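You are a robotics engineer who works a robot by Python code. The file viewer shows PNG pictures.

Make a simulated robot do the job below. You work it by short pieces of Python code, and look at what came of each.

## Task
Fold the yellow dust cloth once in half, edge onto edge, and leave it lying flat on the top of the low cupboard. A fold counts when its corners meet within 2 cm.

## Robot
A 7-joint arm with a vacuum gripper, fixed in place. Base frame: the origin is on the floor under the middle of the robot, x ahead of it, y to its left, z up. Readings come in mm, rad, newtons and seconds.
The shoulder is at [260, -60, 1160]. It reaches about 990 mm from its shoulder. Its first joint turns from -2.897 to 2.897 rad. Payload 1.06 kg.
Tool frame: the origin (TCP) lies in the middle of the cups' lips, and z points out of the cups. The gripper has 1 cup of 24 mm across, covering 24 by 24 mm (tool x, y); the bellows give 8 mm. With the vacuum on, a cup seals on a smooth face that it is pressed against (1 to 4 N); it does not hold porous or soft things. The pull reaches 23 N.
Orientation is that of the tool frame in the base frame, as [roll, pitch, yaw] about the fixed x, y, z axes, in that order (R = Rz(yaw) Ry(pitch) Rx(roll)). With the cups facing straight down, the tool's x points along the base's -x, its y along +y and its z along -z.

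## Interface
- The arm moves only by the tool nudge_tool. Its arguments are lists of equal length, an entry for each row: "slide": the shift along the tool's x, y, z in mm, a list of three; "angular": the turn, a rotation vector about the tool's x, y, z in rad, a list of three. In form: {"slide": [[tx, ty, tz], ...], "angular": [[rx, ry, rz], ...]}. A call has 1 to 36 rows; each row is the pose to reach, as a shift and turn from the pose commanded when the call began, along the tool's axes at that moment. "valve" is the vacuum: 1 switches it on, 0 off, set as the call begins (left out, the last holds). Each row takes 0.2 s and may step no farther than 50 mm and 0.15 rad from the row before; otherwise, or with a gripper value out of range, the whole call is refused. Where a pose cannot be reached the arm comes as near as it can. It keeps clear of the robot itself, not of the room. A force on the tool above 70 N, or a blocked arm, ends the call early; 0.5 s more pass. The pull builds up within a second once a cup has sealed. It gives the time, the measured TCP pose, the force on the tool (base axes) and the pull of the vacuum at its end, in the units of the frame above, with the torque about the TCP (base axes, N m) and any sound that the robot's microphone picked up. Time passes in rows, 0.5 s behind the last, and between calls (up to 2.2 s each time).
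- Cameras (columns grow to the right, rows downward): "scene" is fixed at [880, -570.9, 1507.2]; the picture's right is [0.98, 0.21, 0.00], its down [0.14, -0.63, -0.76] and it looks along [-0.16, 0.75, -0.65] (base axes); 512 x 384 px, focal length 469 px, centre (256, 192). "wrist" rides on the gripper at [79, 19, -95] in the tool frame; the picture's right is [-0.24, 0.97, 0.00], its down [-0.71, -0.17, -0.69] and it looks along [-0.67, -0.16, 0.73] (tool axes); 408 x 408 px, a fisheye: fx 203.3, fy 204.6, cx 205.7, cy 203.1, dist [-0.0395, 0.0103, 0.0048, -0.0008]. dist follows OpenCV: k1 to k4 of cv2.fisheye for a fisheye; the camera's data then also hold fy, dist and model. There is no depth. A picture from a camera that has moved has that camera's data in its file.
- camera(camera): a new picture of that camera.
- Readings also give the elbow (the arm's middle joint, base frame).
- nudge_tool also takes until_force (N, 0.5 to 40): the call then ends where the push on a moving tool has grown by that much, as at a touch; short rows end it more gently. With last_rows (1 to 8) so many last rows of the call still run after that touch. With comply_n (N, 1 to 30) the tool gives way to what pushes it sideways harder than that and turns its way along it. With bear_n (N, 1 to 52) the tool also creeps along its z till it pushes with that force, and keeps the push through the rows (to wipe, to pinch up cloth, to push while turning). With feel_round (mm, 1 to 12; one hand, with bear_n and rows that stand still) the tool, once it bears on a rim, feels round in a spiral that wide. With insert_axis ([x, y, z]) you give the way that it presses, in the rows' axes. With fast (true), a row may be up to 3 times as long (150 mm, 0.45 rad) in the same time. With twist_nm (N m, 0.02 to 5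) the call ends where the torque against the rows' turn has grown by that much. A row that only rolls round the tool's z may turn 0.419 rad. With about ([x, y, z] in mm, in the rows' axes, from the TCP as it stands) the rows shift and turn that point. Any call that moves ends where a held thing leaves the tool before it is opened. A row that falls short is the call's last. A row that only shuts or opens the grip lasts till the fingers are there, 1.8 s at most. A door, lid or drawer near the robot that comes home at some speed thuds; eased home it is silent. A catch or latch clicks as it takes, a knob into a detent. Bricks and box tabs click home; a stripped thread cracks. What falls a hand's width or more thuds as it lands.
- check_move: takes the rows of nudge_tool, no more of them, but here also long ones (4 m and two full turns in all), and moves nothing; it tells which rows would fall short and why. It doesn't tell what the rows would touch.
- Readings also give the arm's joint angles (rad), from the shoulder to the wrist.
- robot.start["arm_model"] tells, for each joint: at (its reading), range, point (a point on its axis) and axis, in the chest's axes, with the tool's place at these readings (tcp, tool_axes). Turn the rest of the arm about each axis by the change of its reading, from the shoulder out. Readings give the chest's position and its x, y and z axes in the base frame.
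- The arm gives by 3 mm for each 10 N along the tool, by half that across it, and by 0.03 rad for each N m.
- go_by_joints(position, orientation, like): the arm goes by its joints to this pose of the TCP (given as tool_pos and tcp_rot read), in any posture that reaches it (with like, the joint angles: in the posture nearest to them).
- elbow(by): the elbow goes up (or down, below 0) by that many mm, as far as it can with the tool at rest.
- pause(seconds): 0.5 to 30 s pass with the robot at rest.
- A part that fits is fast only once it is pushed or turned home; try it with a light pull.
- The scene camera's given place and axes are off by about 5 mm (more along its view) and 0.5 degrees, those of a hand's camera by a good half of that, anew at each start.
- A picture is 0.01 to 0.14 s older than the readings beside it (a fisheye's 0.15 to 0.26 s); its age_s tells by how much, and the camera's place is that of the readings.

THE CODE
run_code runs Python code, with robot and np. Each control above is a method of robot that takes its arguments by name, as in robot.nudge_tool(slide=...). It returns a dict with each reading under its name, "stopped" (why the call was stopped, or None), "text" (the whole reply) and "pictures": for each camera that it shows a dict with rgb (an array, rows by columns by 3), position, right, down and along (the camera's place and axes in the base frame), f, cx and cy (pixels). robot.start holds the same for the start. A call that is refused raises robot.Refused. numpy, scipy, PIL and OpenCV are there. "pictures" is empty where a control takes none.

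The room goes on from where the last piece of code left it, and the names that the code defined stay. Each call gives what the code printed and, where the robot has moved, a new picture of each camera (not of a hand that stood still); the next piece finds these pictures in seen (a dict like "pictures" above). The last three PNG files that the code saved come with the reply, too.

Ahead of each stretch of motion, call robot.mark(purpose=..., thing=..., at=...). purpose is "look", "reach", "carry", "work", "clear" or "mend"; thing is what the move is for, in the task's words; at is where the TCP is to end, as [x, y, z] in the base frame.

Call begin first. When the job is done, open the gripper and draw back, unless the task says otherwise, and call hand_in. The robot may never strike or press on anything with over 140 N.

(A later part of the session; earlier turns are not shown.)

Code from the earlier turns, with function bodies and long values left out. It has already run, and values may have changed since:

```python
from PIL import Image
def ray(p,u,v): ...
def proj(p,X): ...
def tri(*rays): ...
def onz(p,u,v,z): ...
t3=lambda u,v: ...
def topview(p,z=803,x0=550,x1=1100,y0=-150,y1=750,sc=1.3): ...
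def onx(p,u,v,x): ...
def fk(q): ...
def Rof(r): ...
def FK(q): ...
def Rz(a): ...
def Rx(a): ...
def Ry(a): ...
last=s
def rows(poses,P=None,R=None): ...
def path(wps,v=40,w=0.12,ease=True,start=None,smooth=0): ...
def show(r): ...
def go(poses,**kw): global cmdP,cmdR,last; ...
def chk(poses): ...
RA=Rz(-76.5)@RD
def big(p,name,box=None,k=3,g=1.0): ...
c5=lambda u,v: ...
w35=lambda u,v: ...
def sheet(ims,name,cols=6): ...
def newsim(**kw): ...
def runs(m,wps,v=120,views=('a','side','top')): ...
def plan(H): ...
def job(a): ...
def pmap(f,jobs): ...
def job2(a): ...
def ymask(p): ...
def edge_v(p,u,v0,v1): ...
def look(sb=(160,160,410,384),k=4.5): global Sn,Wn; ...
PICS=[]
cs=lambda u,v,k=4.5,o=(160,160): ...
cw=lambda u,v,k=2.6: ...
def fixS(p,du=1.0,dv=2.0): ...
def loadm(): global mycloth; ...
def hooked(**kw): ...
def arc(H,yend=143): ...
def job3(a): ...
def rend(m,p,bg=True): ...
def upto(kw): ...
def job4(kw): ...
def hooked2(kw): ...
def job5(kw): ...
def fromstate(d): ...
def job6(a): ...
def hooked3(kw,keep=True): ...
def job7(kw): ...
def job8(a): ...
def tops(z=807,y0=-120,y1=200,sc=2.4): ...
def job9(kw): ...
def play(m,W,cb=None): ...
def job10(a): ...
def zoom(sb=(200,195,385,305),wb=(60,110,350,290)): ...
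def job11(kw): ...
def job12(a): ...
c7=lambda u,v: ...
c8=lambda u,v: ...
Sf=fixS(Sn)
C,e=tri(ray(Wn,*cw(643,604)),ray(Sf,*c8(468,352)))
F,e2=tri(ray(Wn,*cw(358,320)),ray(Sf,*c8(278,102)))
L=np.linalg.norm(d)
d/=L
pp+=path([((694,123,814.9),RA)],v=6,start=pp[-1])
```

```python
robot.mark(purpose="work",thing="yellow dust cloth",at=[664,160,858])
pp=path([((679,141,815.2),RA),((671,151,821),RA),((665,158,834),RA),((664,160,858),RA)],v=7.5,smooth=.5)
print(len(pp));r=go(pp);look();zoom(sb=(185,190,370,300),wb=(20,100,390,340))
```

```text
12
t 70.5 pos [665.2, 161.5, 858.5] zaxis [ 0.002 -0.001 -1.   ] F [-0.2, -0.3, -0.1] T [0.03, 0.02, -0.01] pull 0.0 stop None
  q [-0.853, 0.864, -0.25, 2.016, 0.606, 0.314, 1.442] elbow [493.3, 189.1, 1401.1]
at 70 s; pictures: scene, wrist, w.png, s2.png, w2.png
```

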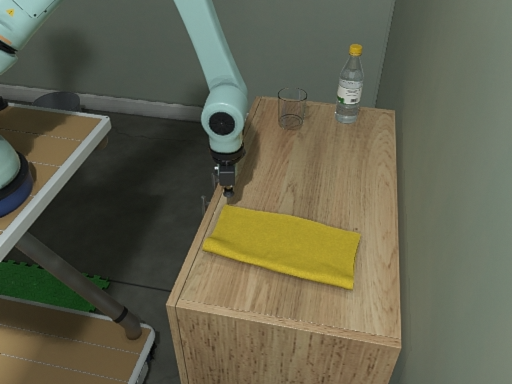

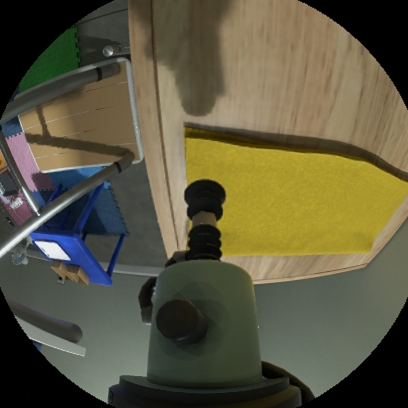

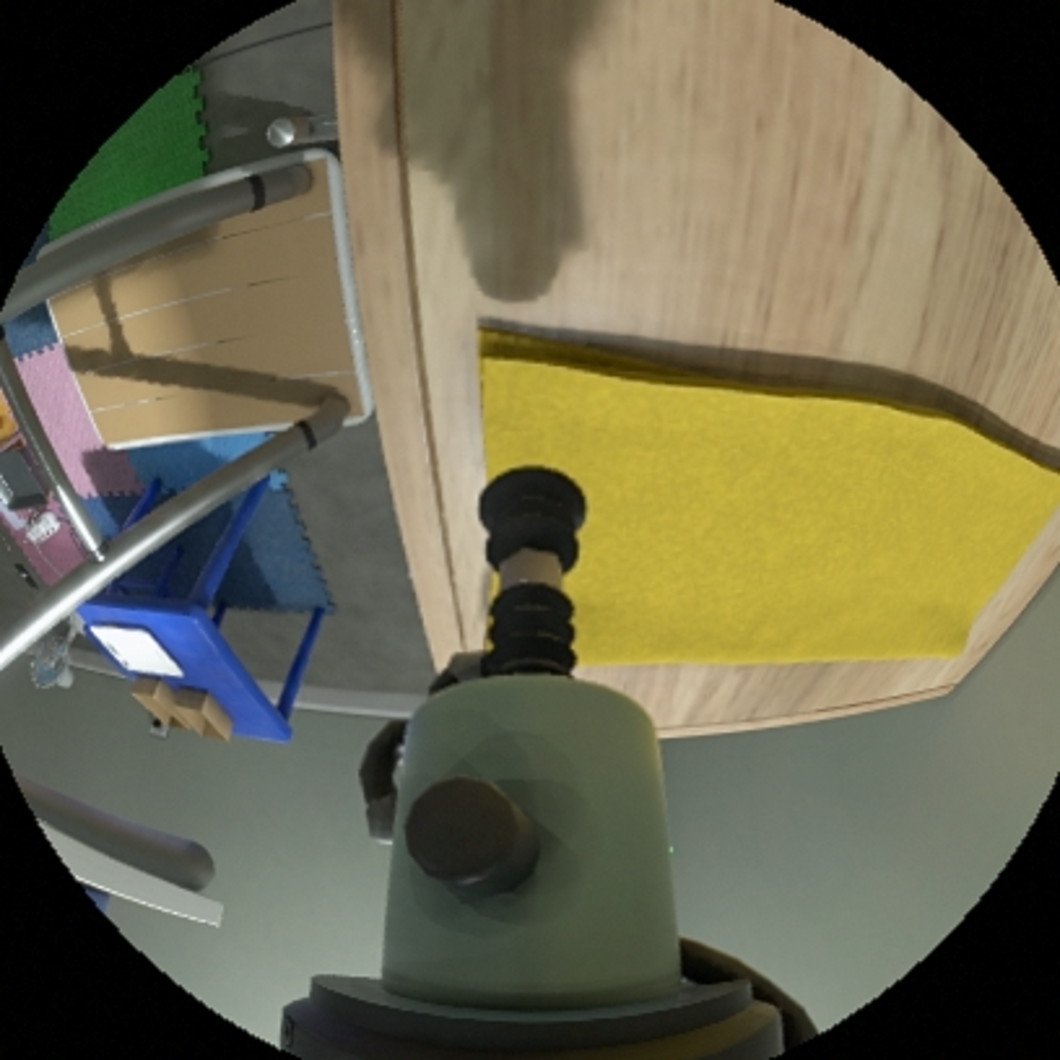

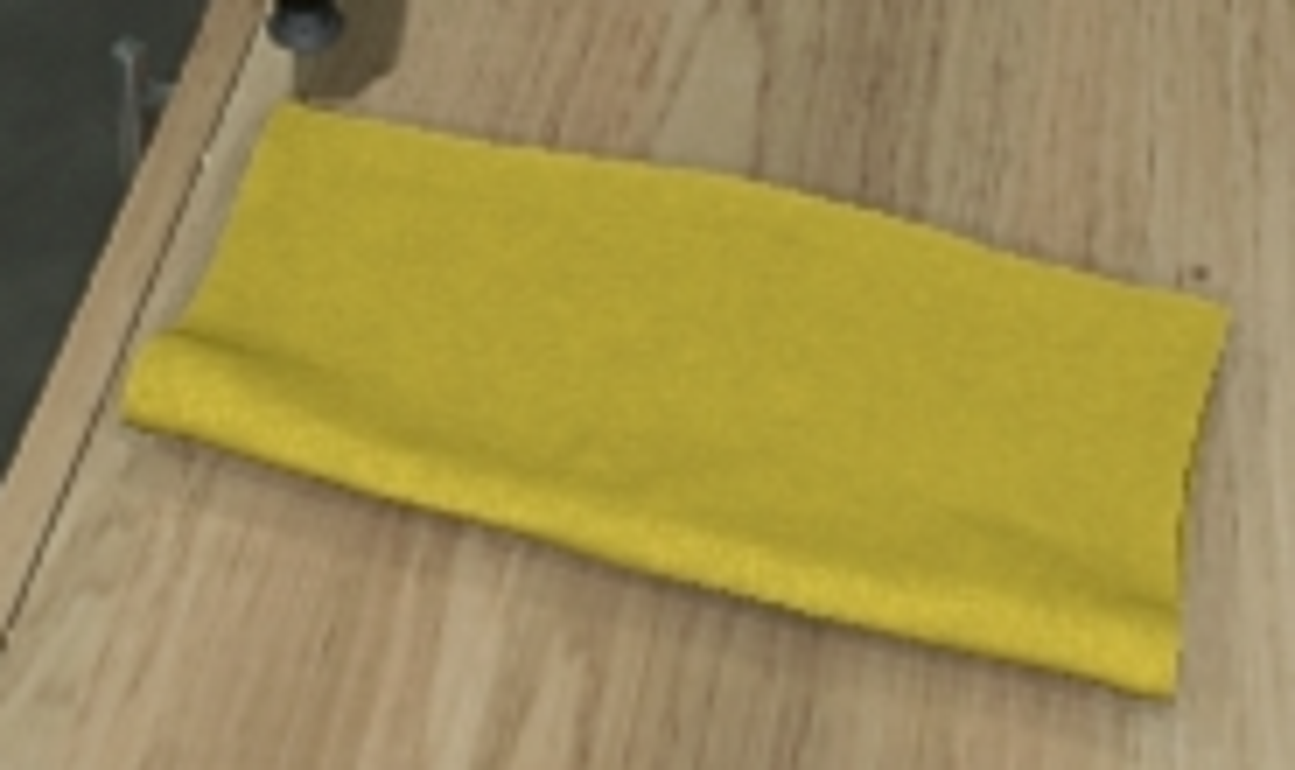

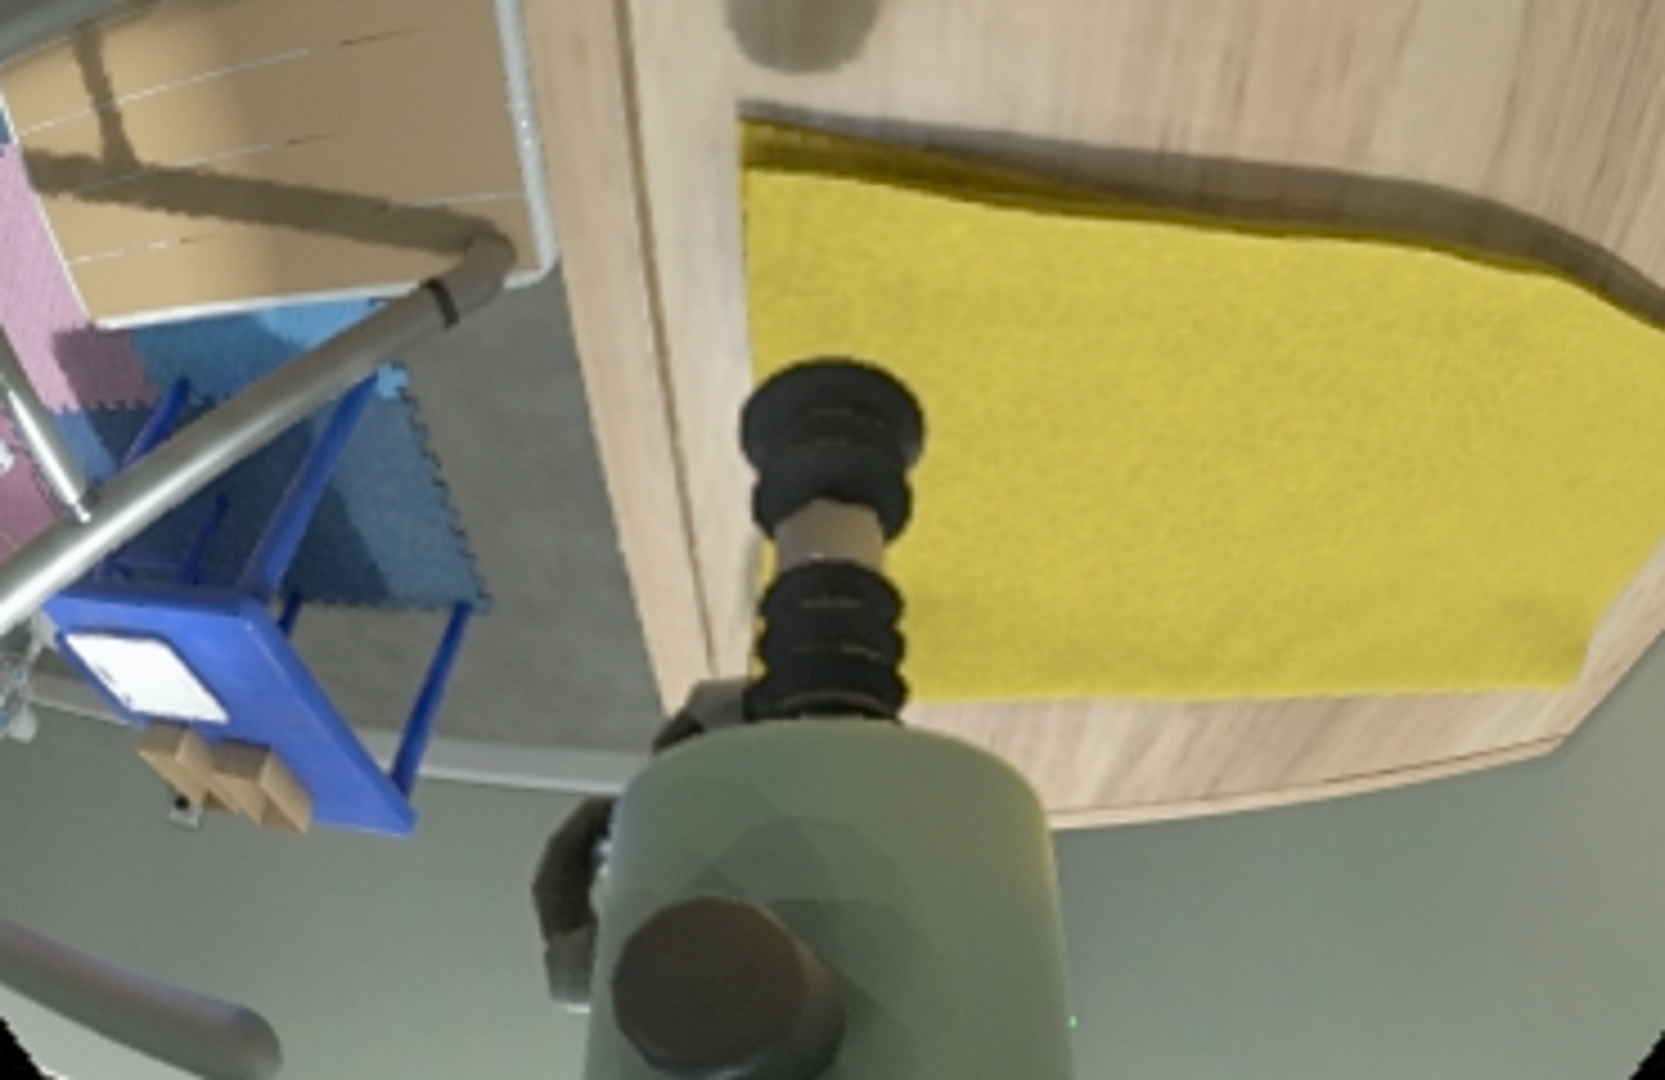

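```python
Sf=fixS(Sn)
big(Wn,'w2.png',(165,110,245,170),14,.6)
print('left top',tri(ray(Wn,*cw(483,358)),ray(Sf,*c8(279,103))),'left bottom on z=806',onz(Wn,*cw(481,331),805).round(1))
def loop(Sf,Wn,xs):
    mS=ymask(Sf);mW=ymask(Wn);out=[]
    eS=[(u,np.nonzero(mS[200:320,u])[0].max()+200.5) for u in range(190,375) if mS[200:320,u].any()]
    eW=[(u,np.nonzero(mW[120:275,u])[0].max()+120.5) for u in range(20,395) if mW[120:275,u].any()]
    PS=np.array([onz(Sf,*e,808) for e in eS]);PW=np.array([onz(Wn,*e,818) for e in eW])
    for x in xs:
        L=[]
        for cam,PP in((Sf,PS),(Wn,PW)):
            k=np.abs(PP[:,0]-x)<8;k&=PP[:,1]<70
            p=PP[k].mean(0);t=np.array([1,-.115,0]);n=np.cross(t,p-cam['position']);n/=np.linalg.norm(n);n*=np.sign(n[1]);L.append((n,p))
        A=np.array([[n[1],n[2]-1] for n,p in L]);b=np.array([n@p-n[0]*x-n[2]*802 for n,p in L]);y,r=np.linalg.solve(A,b);out.append((x,round(y,1),round(2*r,1)))
    return out
print(loop(Sf,Wn,[700,750,800,850,900,925]))
Image.fromarray(topview(Sf,z=808,x0=590,x1=1040,y0=-60,y1=230,sc=3)).save('top.png')
```

```text
left top (array([648.8, 175.1, 807.4]), [1.2, 1.2]) left bottom on z=806 [647.1 182.8 805. ]
[(700, np.float64(33.1), np.float64(17.6)), (750, np.float64(25.7), np.float64(14.2)), (800, np.float64(17.9), np.float64(13.5)), (850, np.float64(11.9), np.float64(13.2)), (900, np.float64(8.4), np.float64(15.3)), (925, np.float64(4.3), np.float64(6.6))]
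at 70 s; pictures: w2.png, top.png
```

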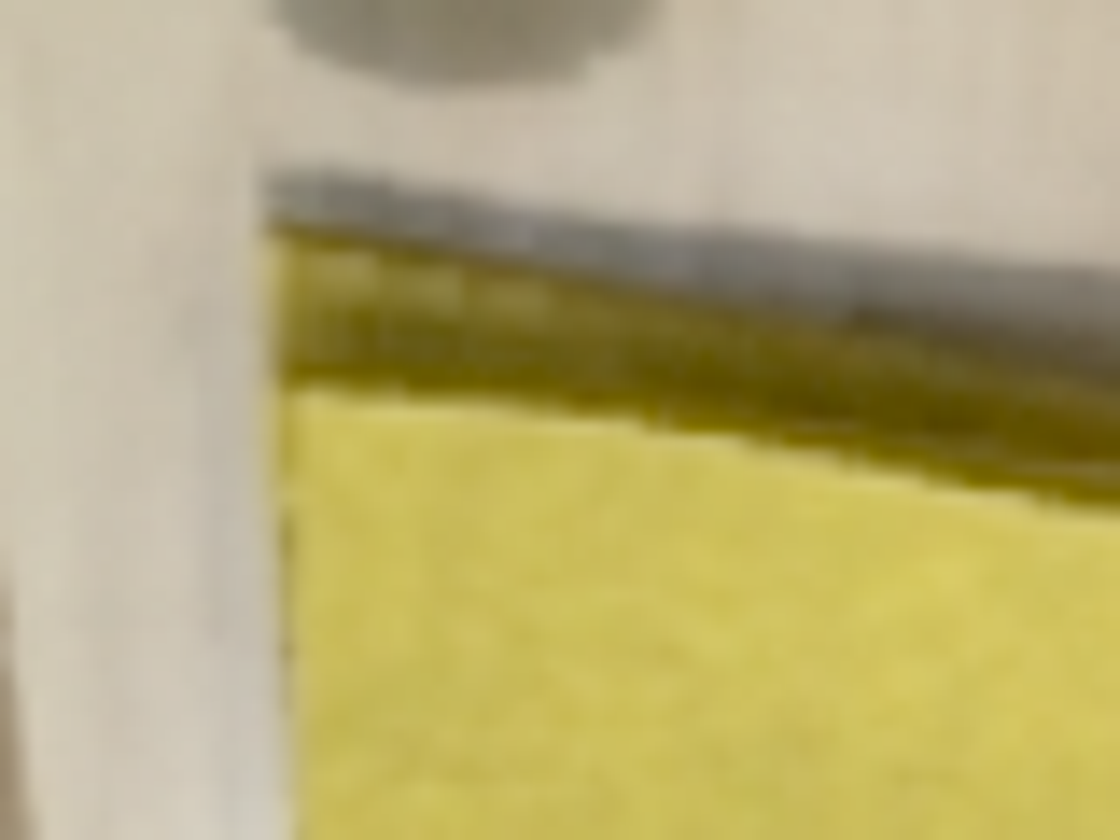

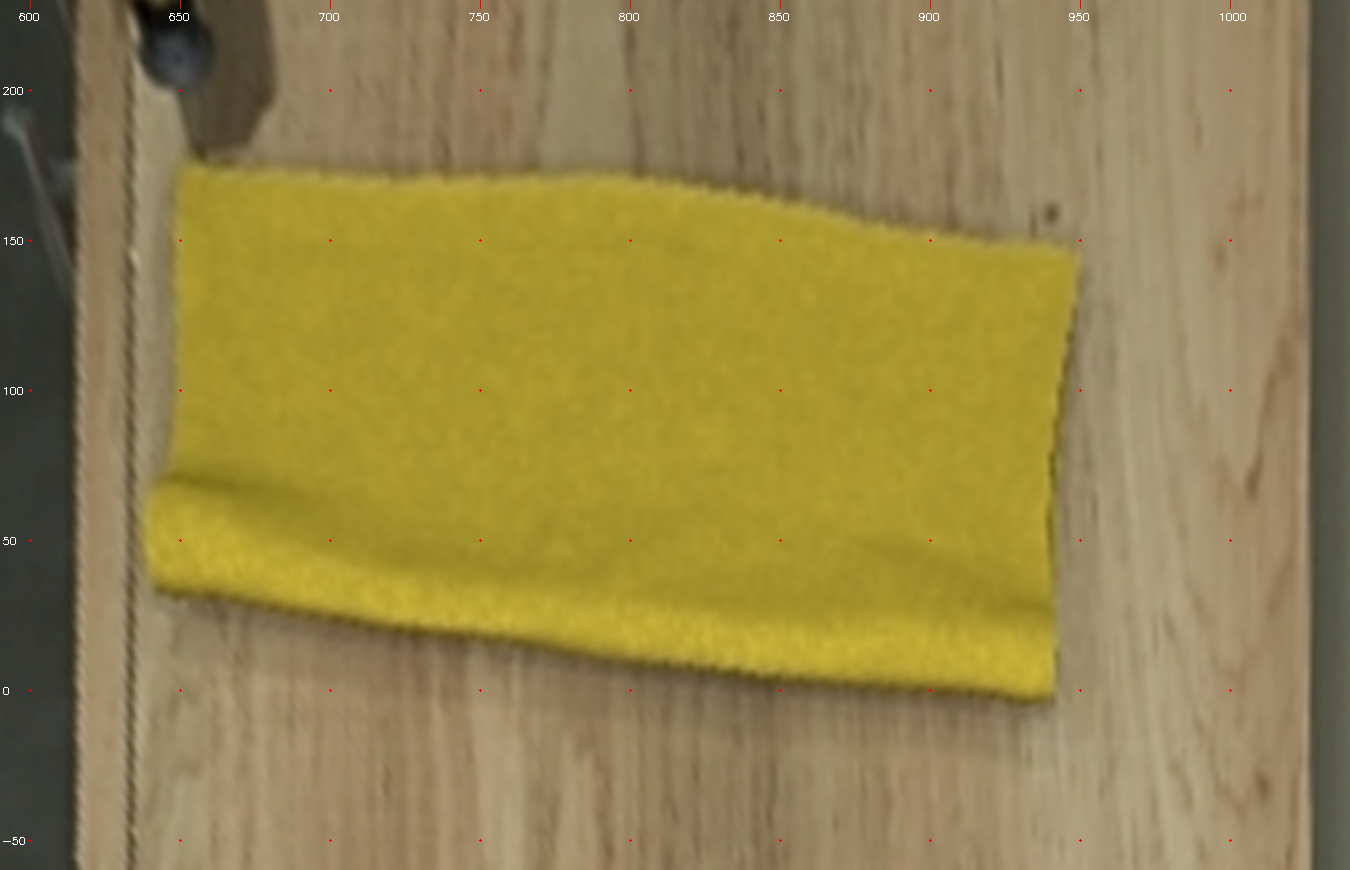

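```python
robot.mark(purpose="work",thing="yellow dust cloth",at=[664,54,811])
cmdP=np.array(last['tool_pos'])
pp=path([((663,60,850),RA),((662,46,834),RA)],v=30,smooth=.5)+[(np.array(p,float),RA) for p in [(662,46,826),(662,47,819),(662,49,814),(662.5,52,811.5),(663,55,810.5),(663,55,810.5),(663,55,810.5)]]
print(len(pp));r=go(pp);look();zoom(sb=(185,190,370,300),wb=(20,0,390,280))
```

```text
13
t 73.2 pos [661.7, 54.4, 811.6] zaxis [ 0.001 -0.003 -1.   ] F [-0.4, 0.5, 0.0] T [0.0, 0.01, -0.01] pull 0.1 stop None
  q [-0.513, 0.932, -0.096, 2.101, 0.623, 0.115, 1.168] elbow [573.2, 110.1, 1376.3]
at 73 s; pictures: scene, wrist, w.png, s2.png, w2.png
```

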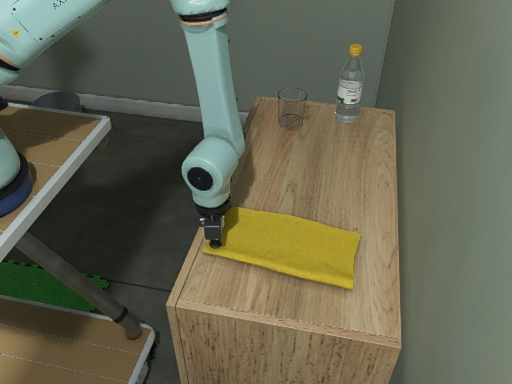

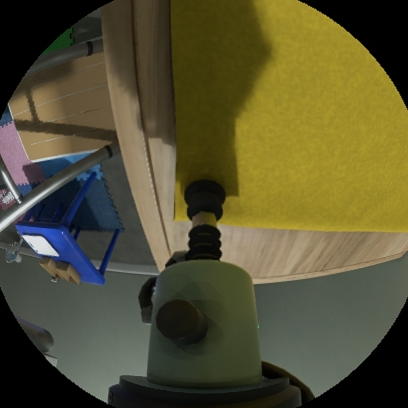

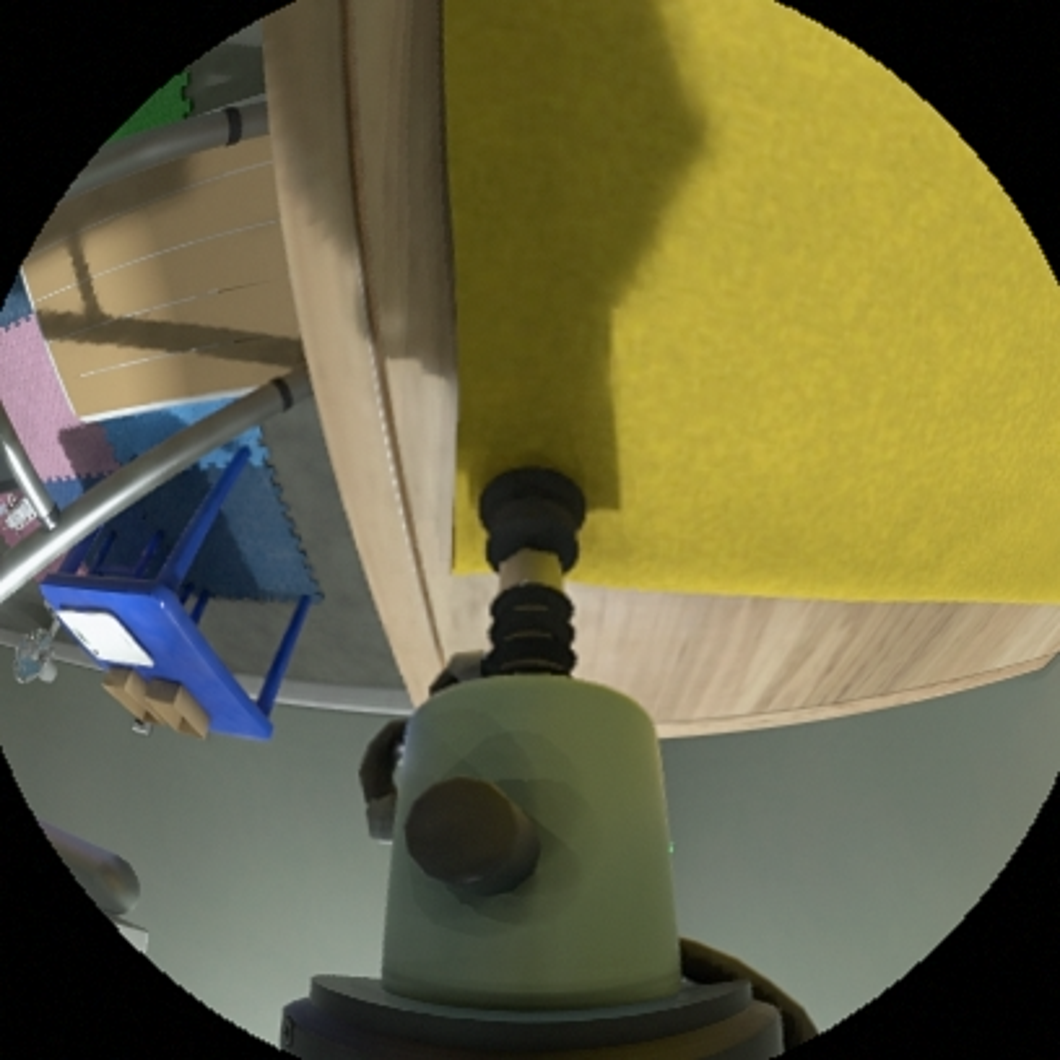

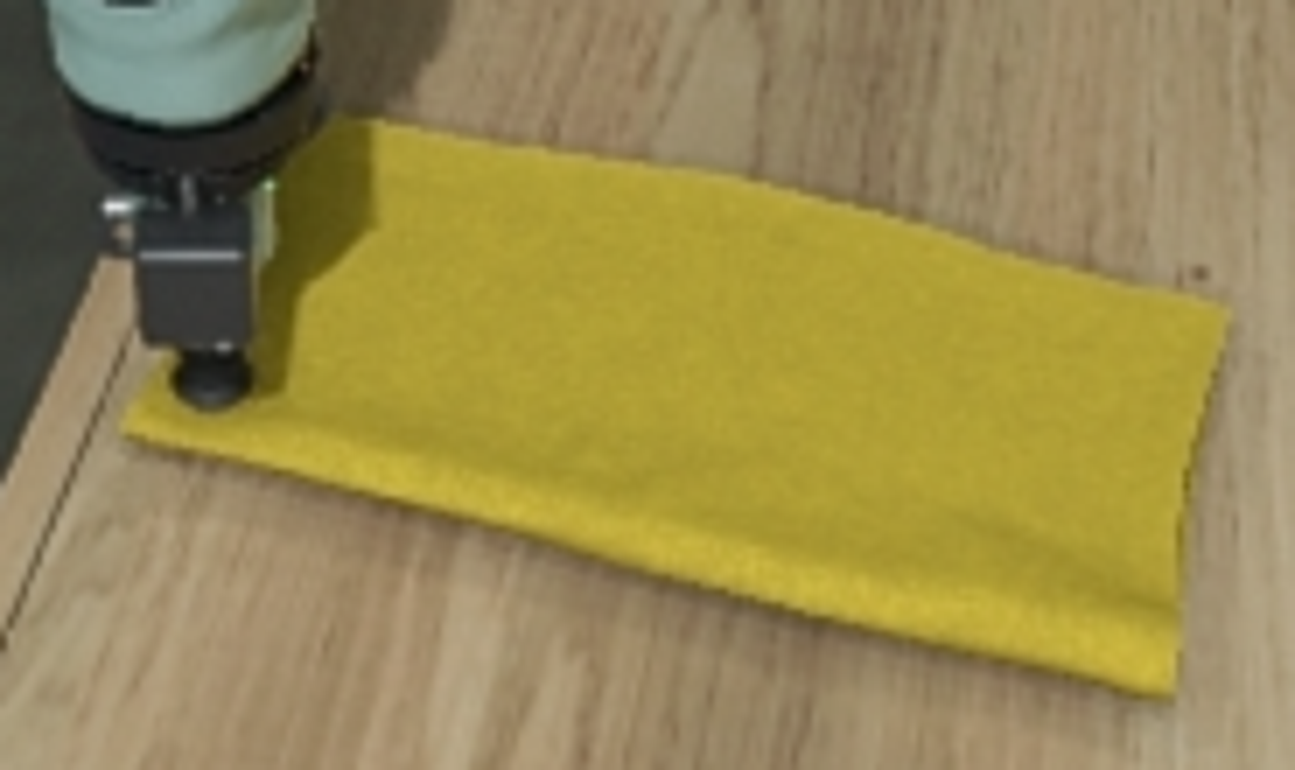

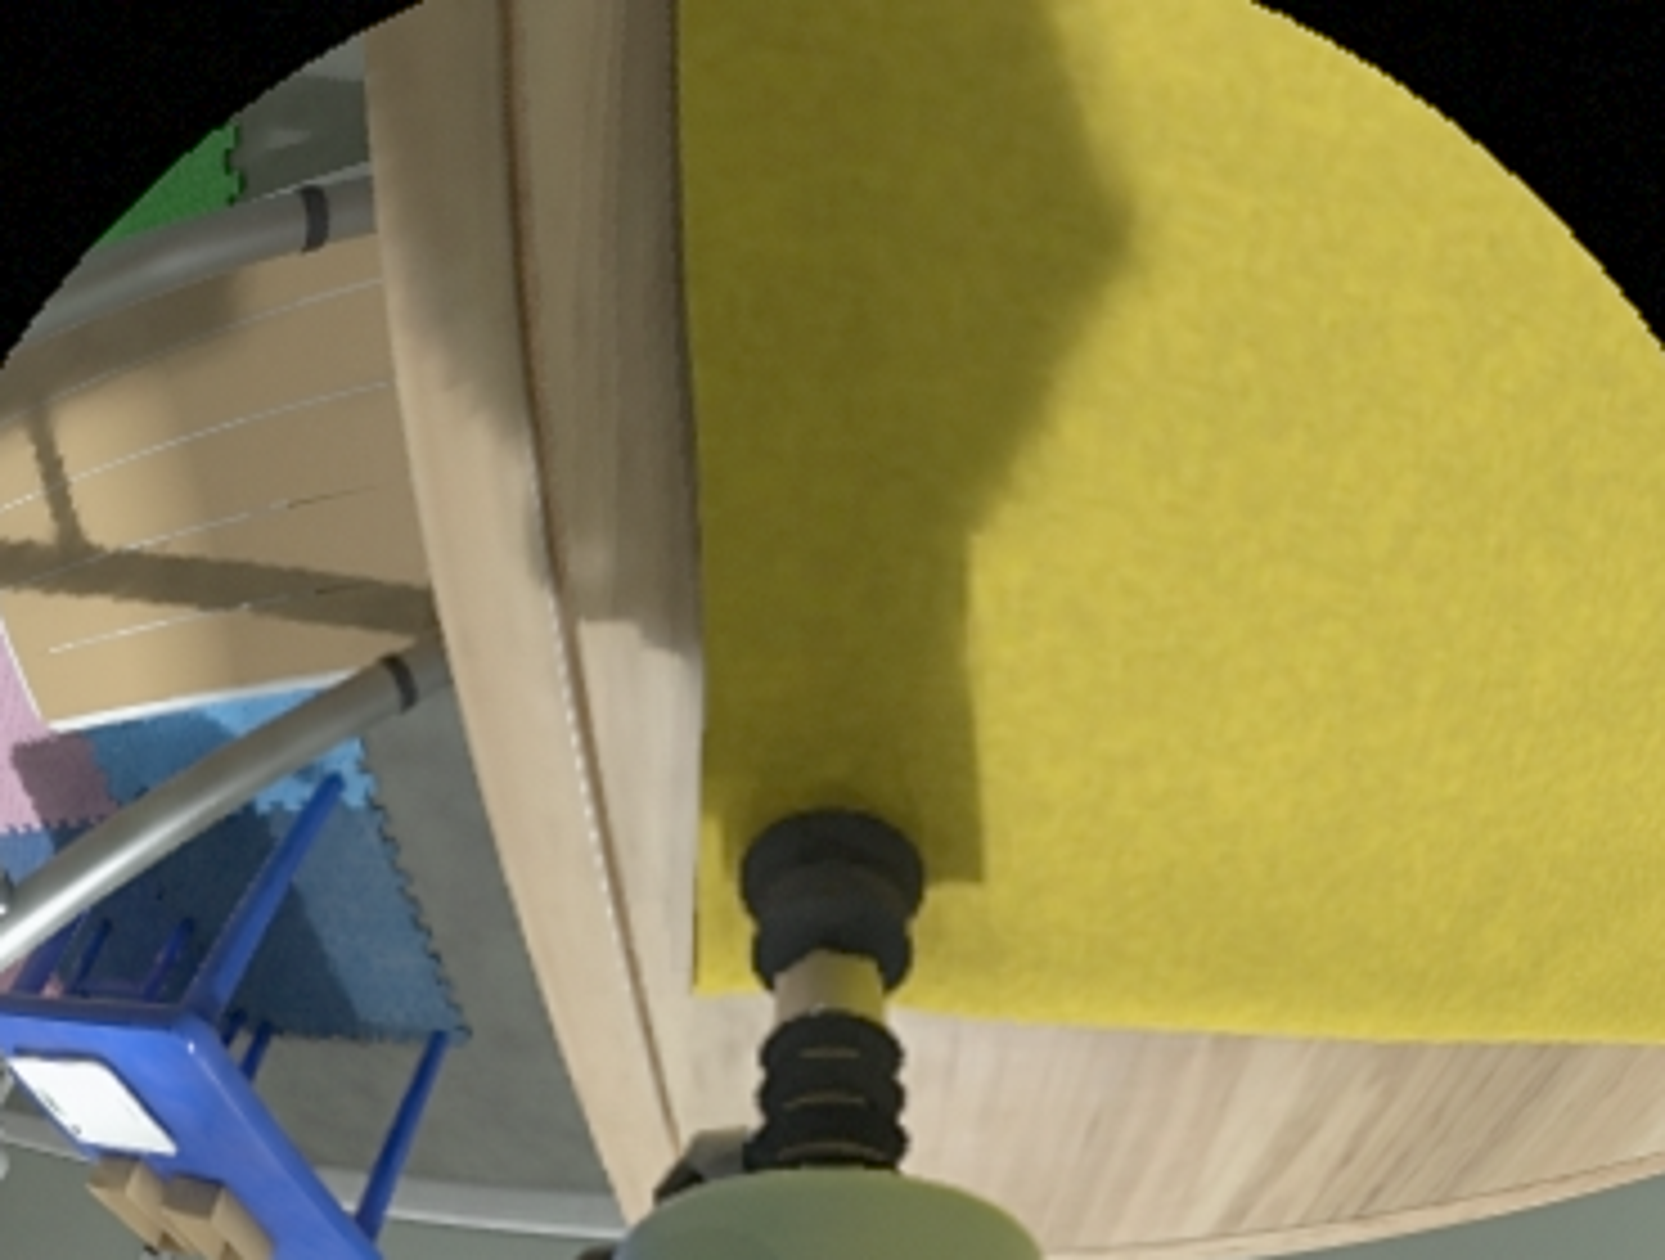

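```python
robot.mark(purpose="reach",thing="yellow dust cloth",at=[918,14,838])
up=[(np.array(p,float),RA) for p in [(663,55,816),(663,55,826)]]
pp=up+path([((690,50,848),RA),((890,18,850),RA),((918,14,838),RA)],v=36,smooth=.6,start=up[-1])
print(len(pp));r=go(pp);look();zoom(sb=(185,190,385,305),wb=(0,0,390,280))
```

```text
11
t 75.7 pos [917.7, 13.7, 838.3] zaxis [ 0.001 -0.001 -1.   ] F [-0.1, 0.4, -0.2] T [-0.01, -0.01, -0.04] pull 0.1 stop None
  q [-0.363, 1.14, -0.25, 1.323, 0.347, 0.703, 1.325] elbow [627.8, 70.3, 1297.3]
at 76 s; pictures: scene, wrist, w.png, s2.png, w2.png
```

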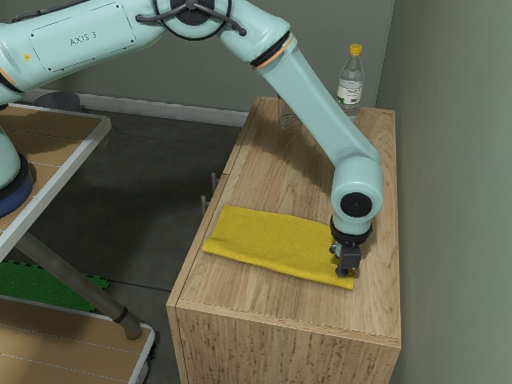

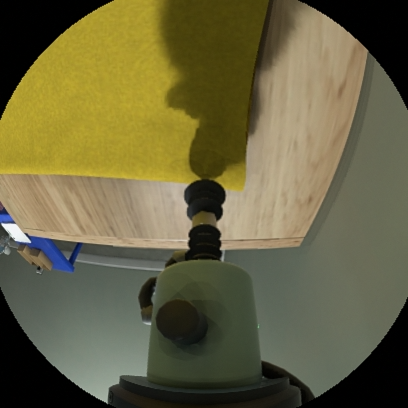

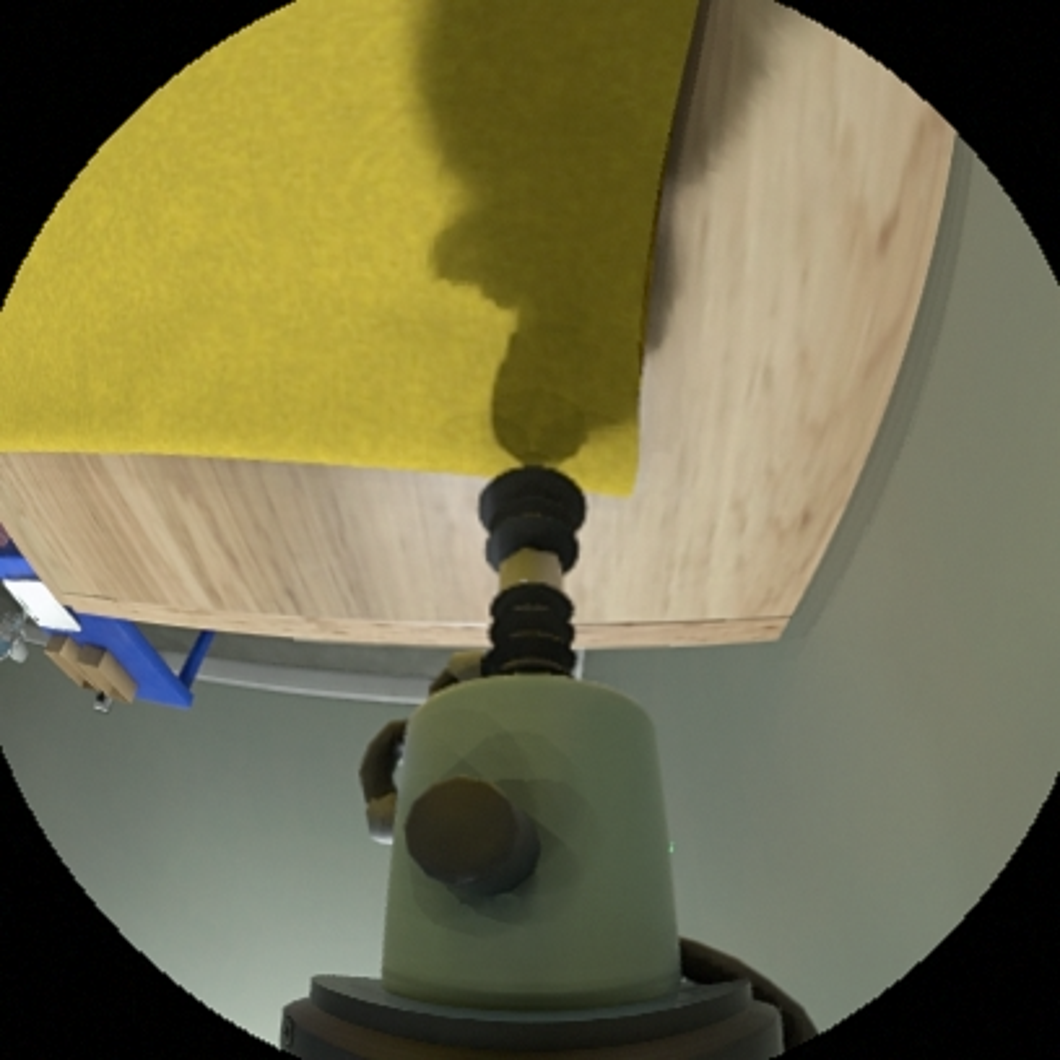

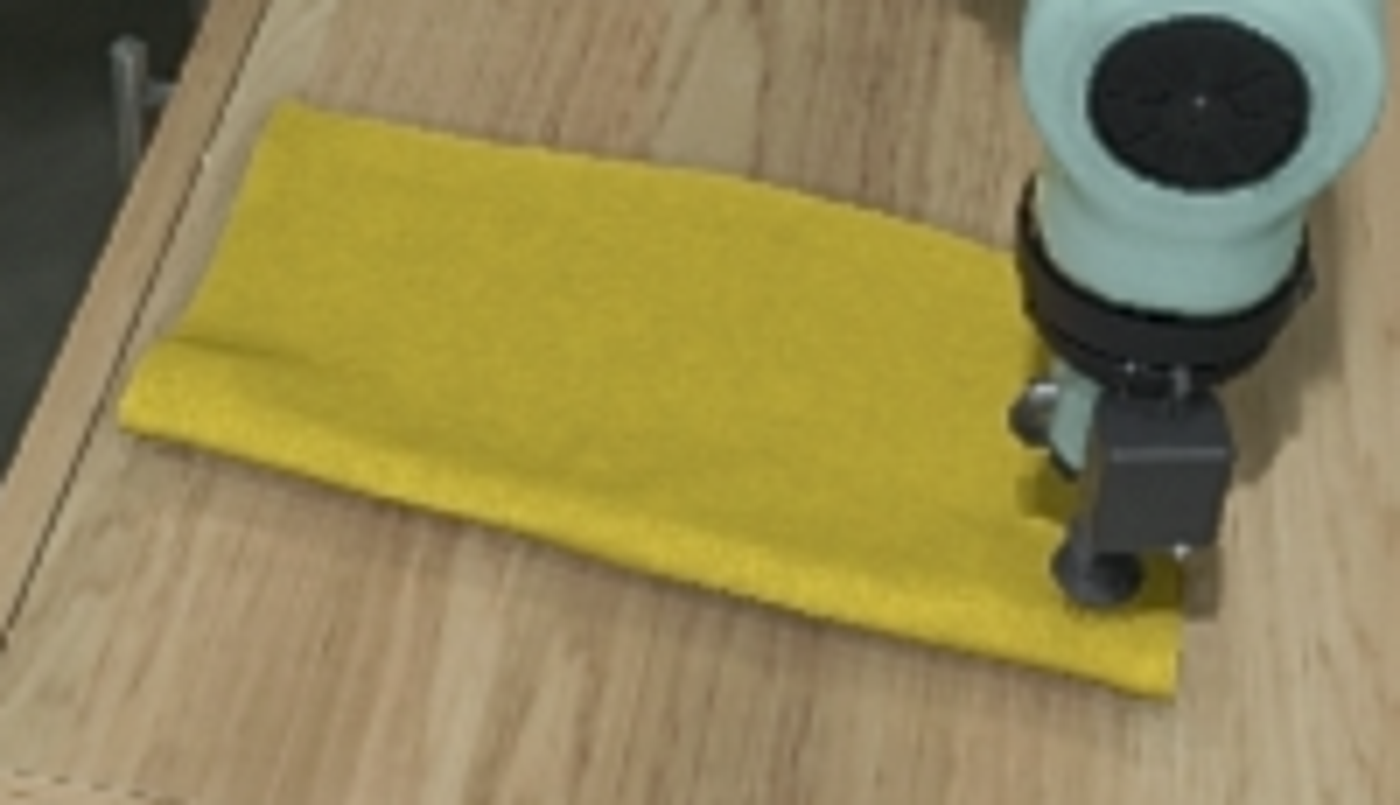

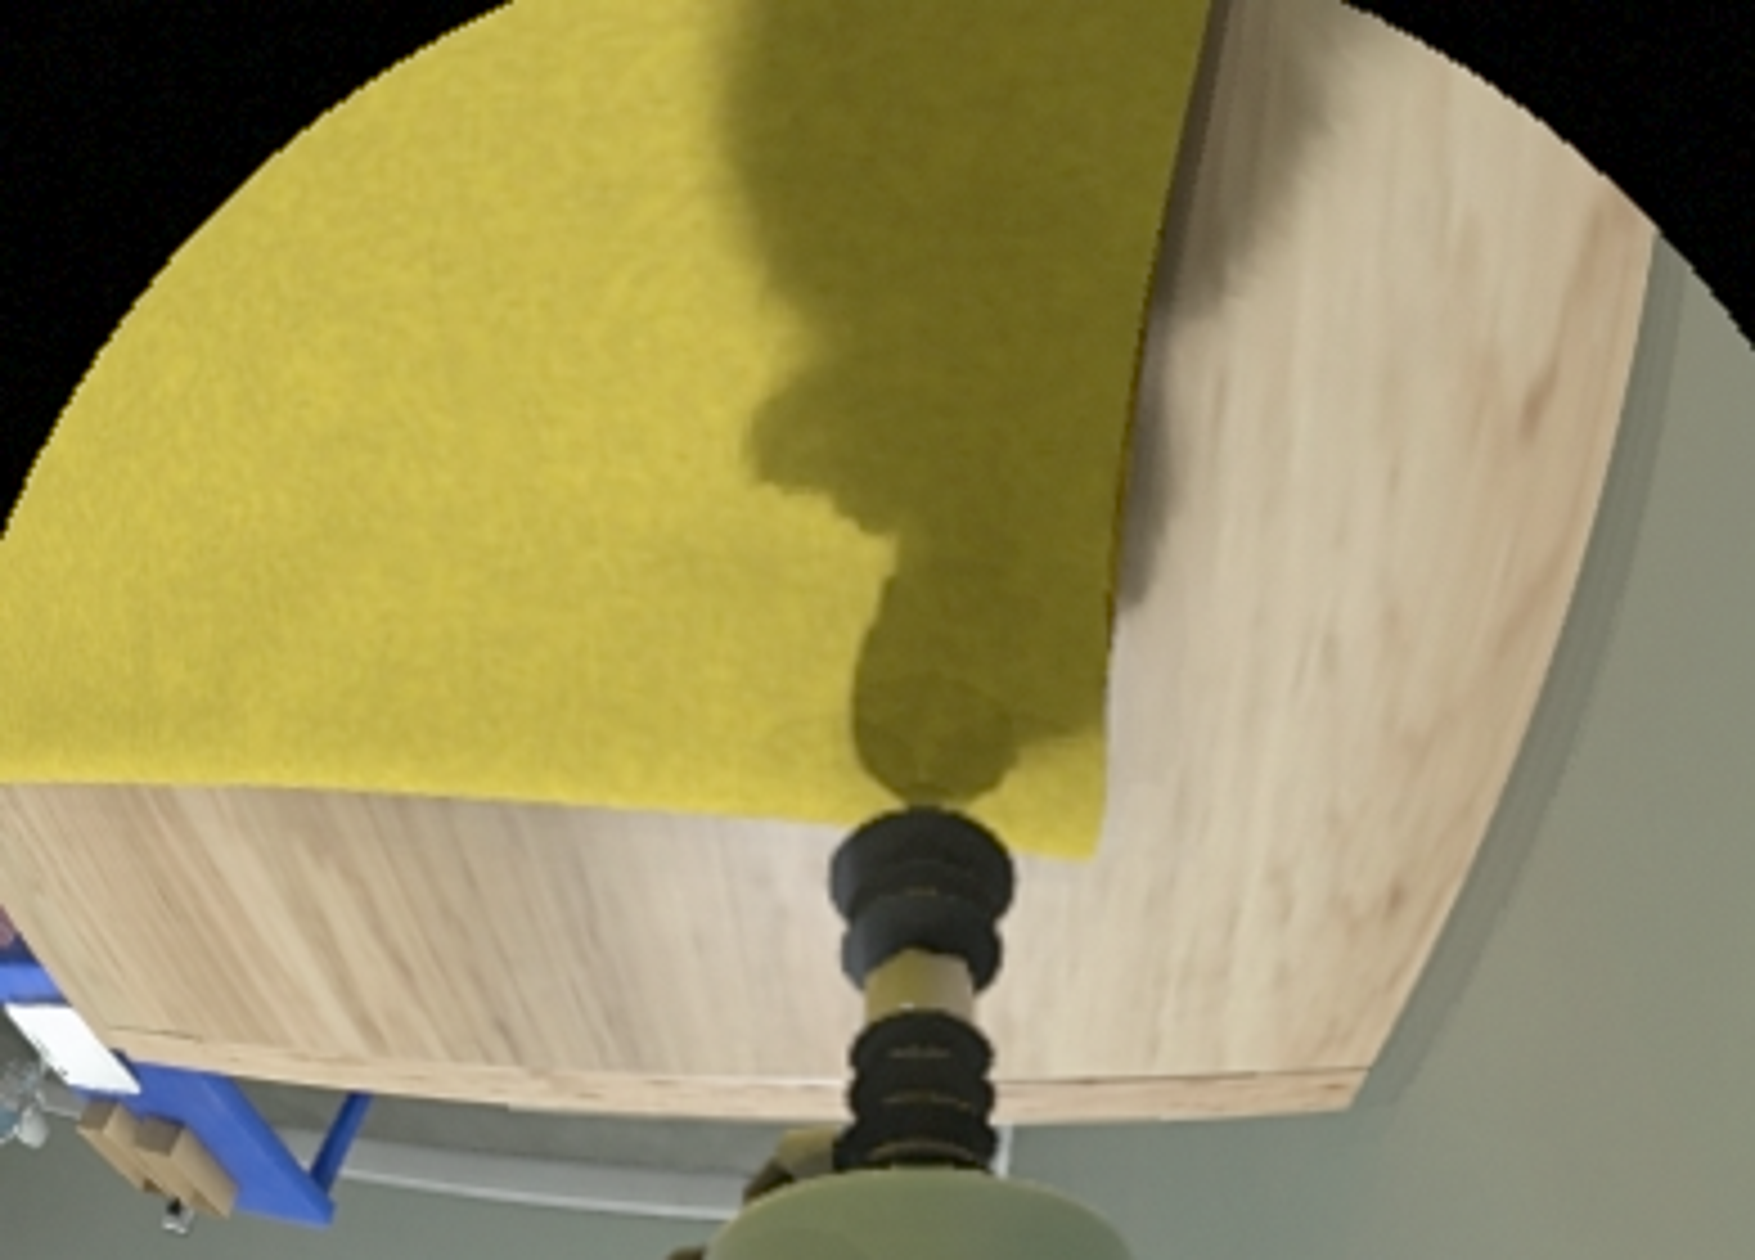

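```python
Sprev=fixS(PICS[-3][0])
def loop2(Sf,Wn,xs,v0,v1):
    mS=ymask(Sf);mW=ymask(Wn);out=[]
    eS=[(u,np.nonzero(mS[200:320,u])[0].max()+200.5) for u in range(190,375) if mS[200:320,u].any()]
    eW=[(u,np.nonzero(mW[v0:v1,u])[0].max()+v0+.5) for u in range(5,400) if mW[v0:v1,u].any() and not 180<u<230]
    PS=np.array([onz(Sf,*e,808) for e in eS]);PW=np.array([onz(Wn,*e,815) for e in eW])
    for x in xs:
        L=[]
        for cam,PP in((Sf,PS),(Wn,PW)):
            k=(np.abs(PP[:,0]-x)<4)&(PP[:,1]<70)
            if not k.any(): break
            p=PP[k].mean(0);n=np.cross([1,-.115,0],p-cam['position']);n/=np.linalg.norm(n);n*=np.sign(n[1]);L.append((n,p))
        else:
            A=np.array([[n[1],n[2]-1] for n,p in L]);b=np.array([n@p-n[0]*x-n[2]*802 for n,p in L]);y,r=np.linalg.solve(A,b);out.append((x,float(round(y,1)),float(round(2*r,1))))
    return out
print(loop2(Sprev,Wn,[800,830,860,890,935],150,205))
```

```text
[(800, 15.7, 6.4), (830, 12.8, 7.2), (860, 9.8, 7.9), (890, 6.9, 8.5), (935, 6.2, 15.2)]
at 76 s; pictures: none, as the robot has not moved
```

```python
robot.mark(purpose="work",thing="yellow dust cloth",at=[922,13,810])
cmdP=np.array(last['tool_pos'])
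pp=[(np.array(p,float),RA) for p in [(920,13,832),(922,13,823),(922,13,816),(922,13,811.5),(922,13,809.5),(922,13,809.5),(922,13,809.5)]]
r=go(pp)
robot.mark(purpose="clear",thing="yellow dust cloth",at=[800,110,1010])
up=[(np.array(p,float),RA) for p in [(922,13,815),(922,13,828)]]
pp=up+path([((905,28,875),RA),((800,110,1010),RA)],v=42,smooth=.8,start=up[-1])
r=go(pp,valve=0);look();zoom(sb=(185,190,385,305),wb=(90,70,320,230))
```

```text
t 77.3 pos [922.5, 11.9, 808.8] zaxis [ 0.002 -0.001 -1.   ] F [-0.1, -0.1, 0.1] T [0.02, 0.0, -0.02] pull 0.1 stop None
  q [-0.351, 1.199, -0.237, 1.278, 0.347, 0.684, 1.326] elbow [635.6, 67.5, 1270.8]
t 79.7 pos [799.8, 109.5, 1009.3] zaxis [ 0.002 -0.001 -1.   ] F [0.1, -0.4, 0.1] T [-0.03, -0.03, -0.01] pull 0.0 stop None
  q [-0.707, 0.691, -0.372, 1.751, 0.339, 0.745, 1.496] elbow [487.9, 120.4, 1454.0]
at 80 s; pictures: scene, wrist, w.png, s2.png, w2.png
```

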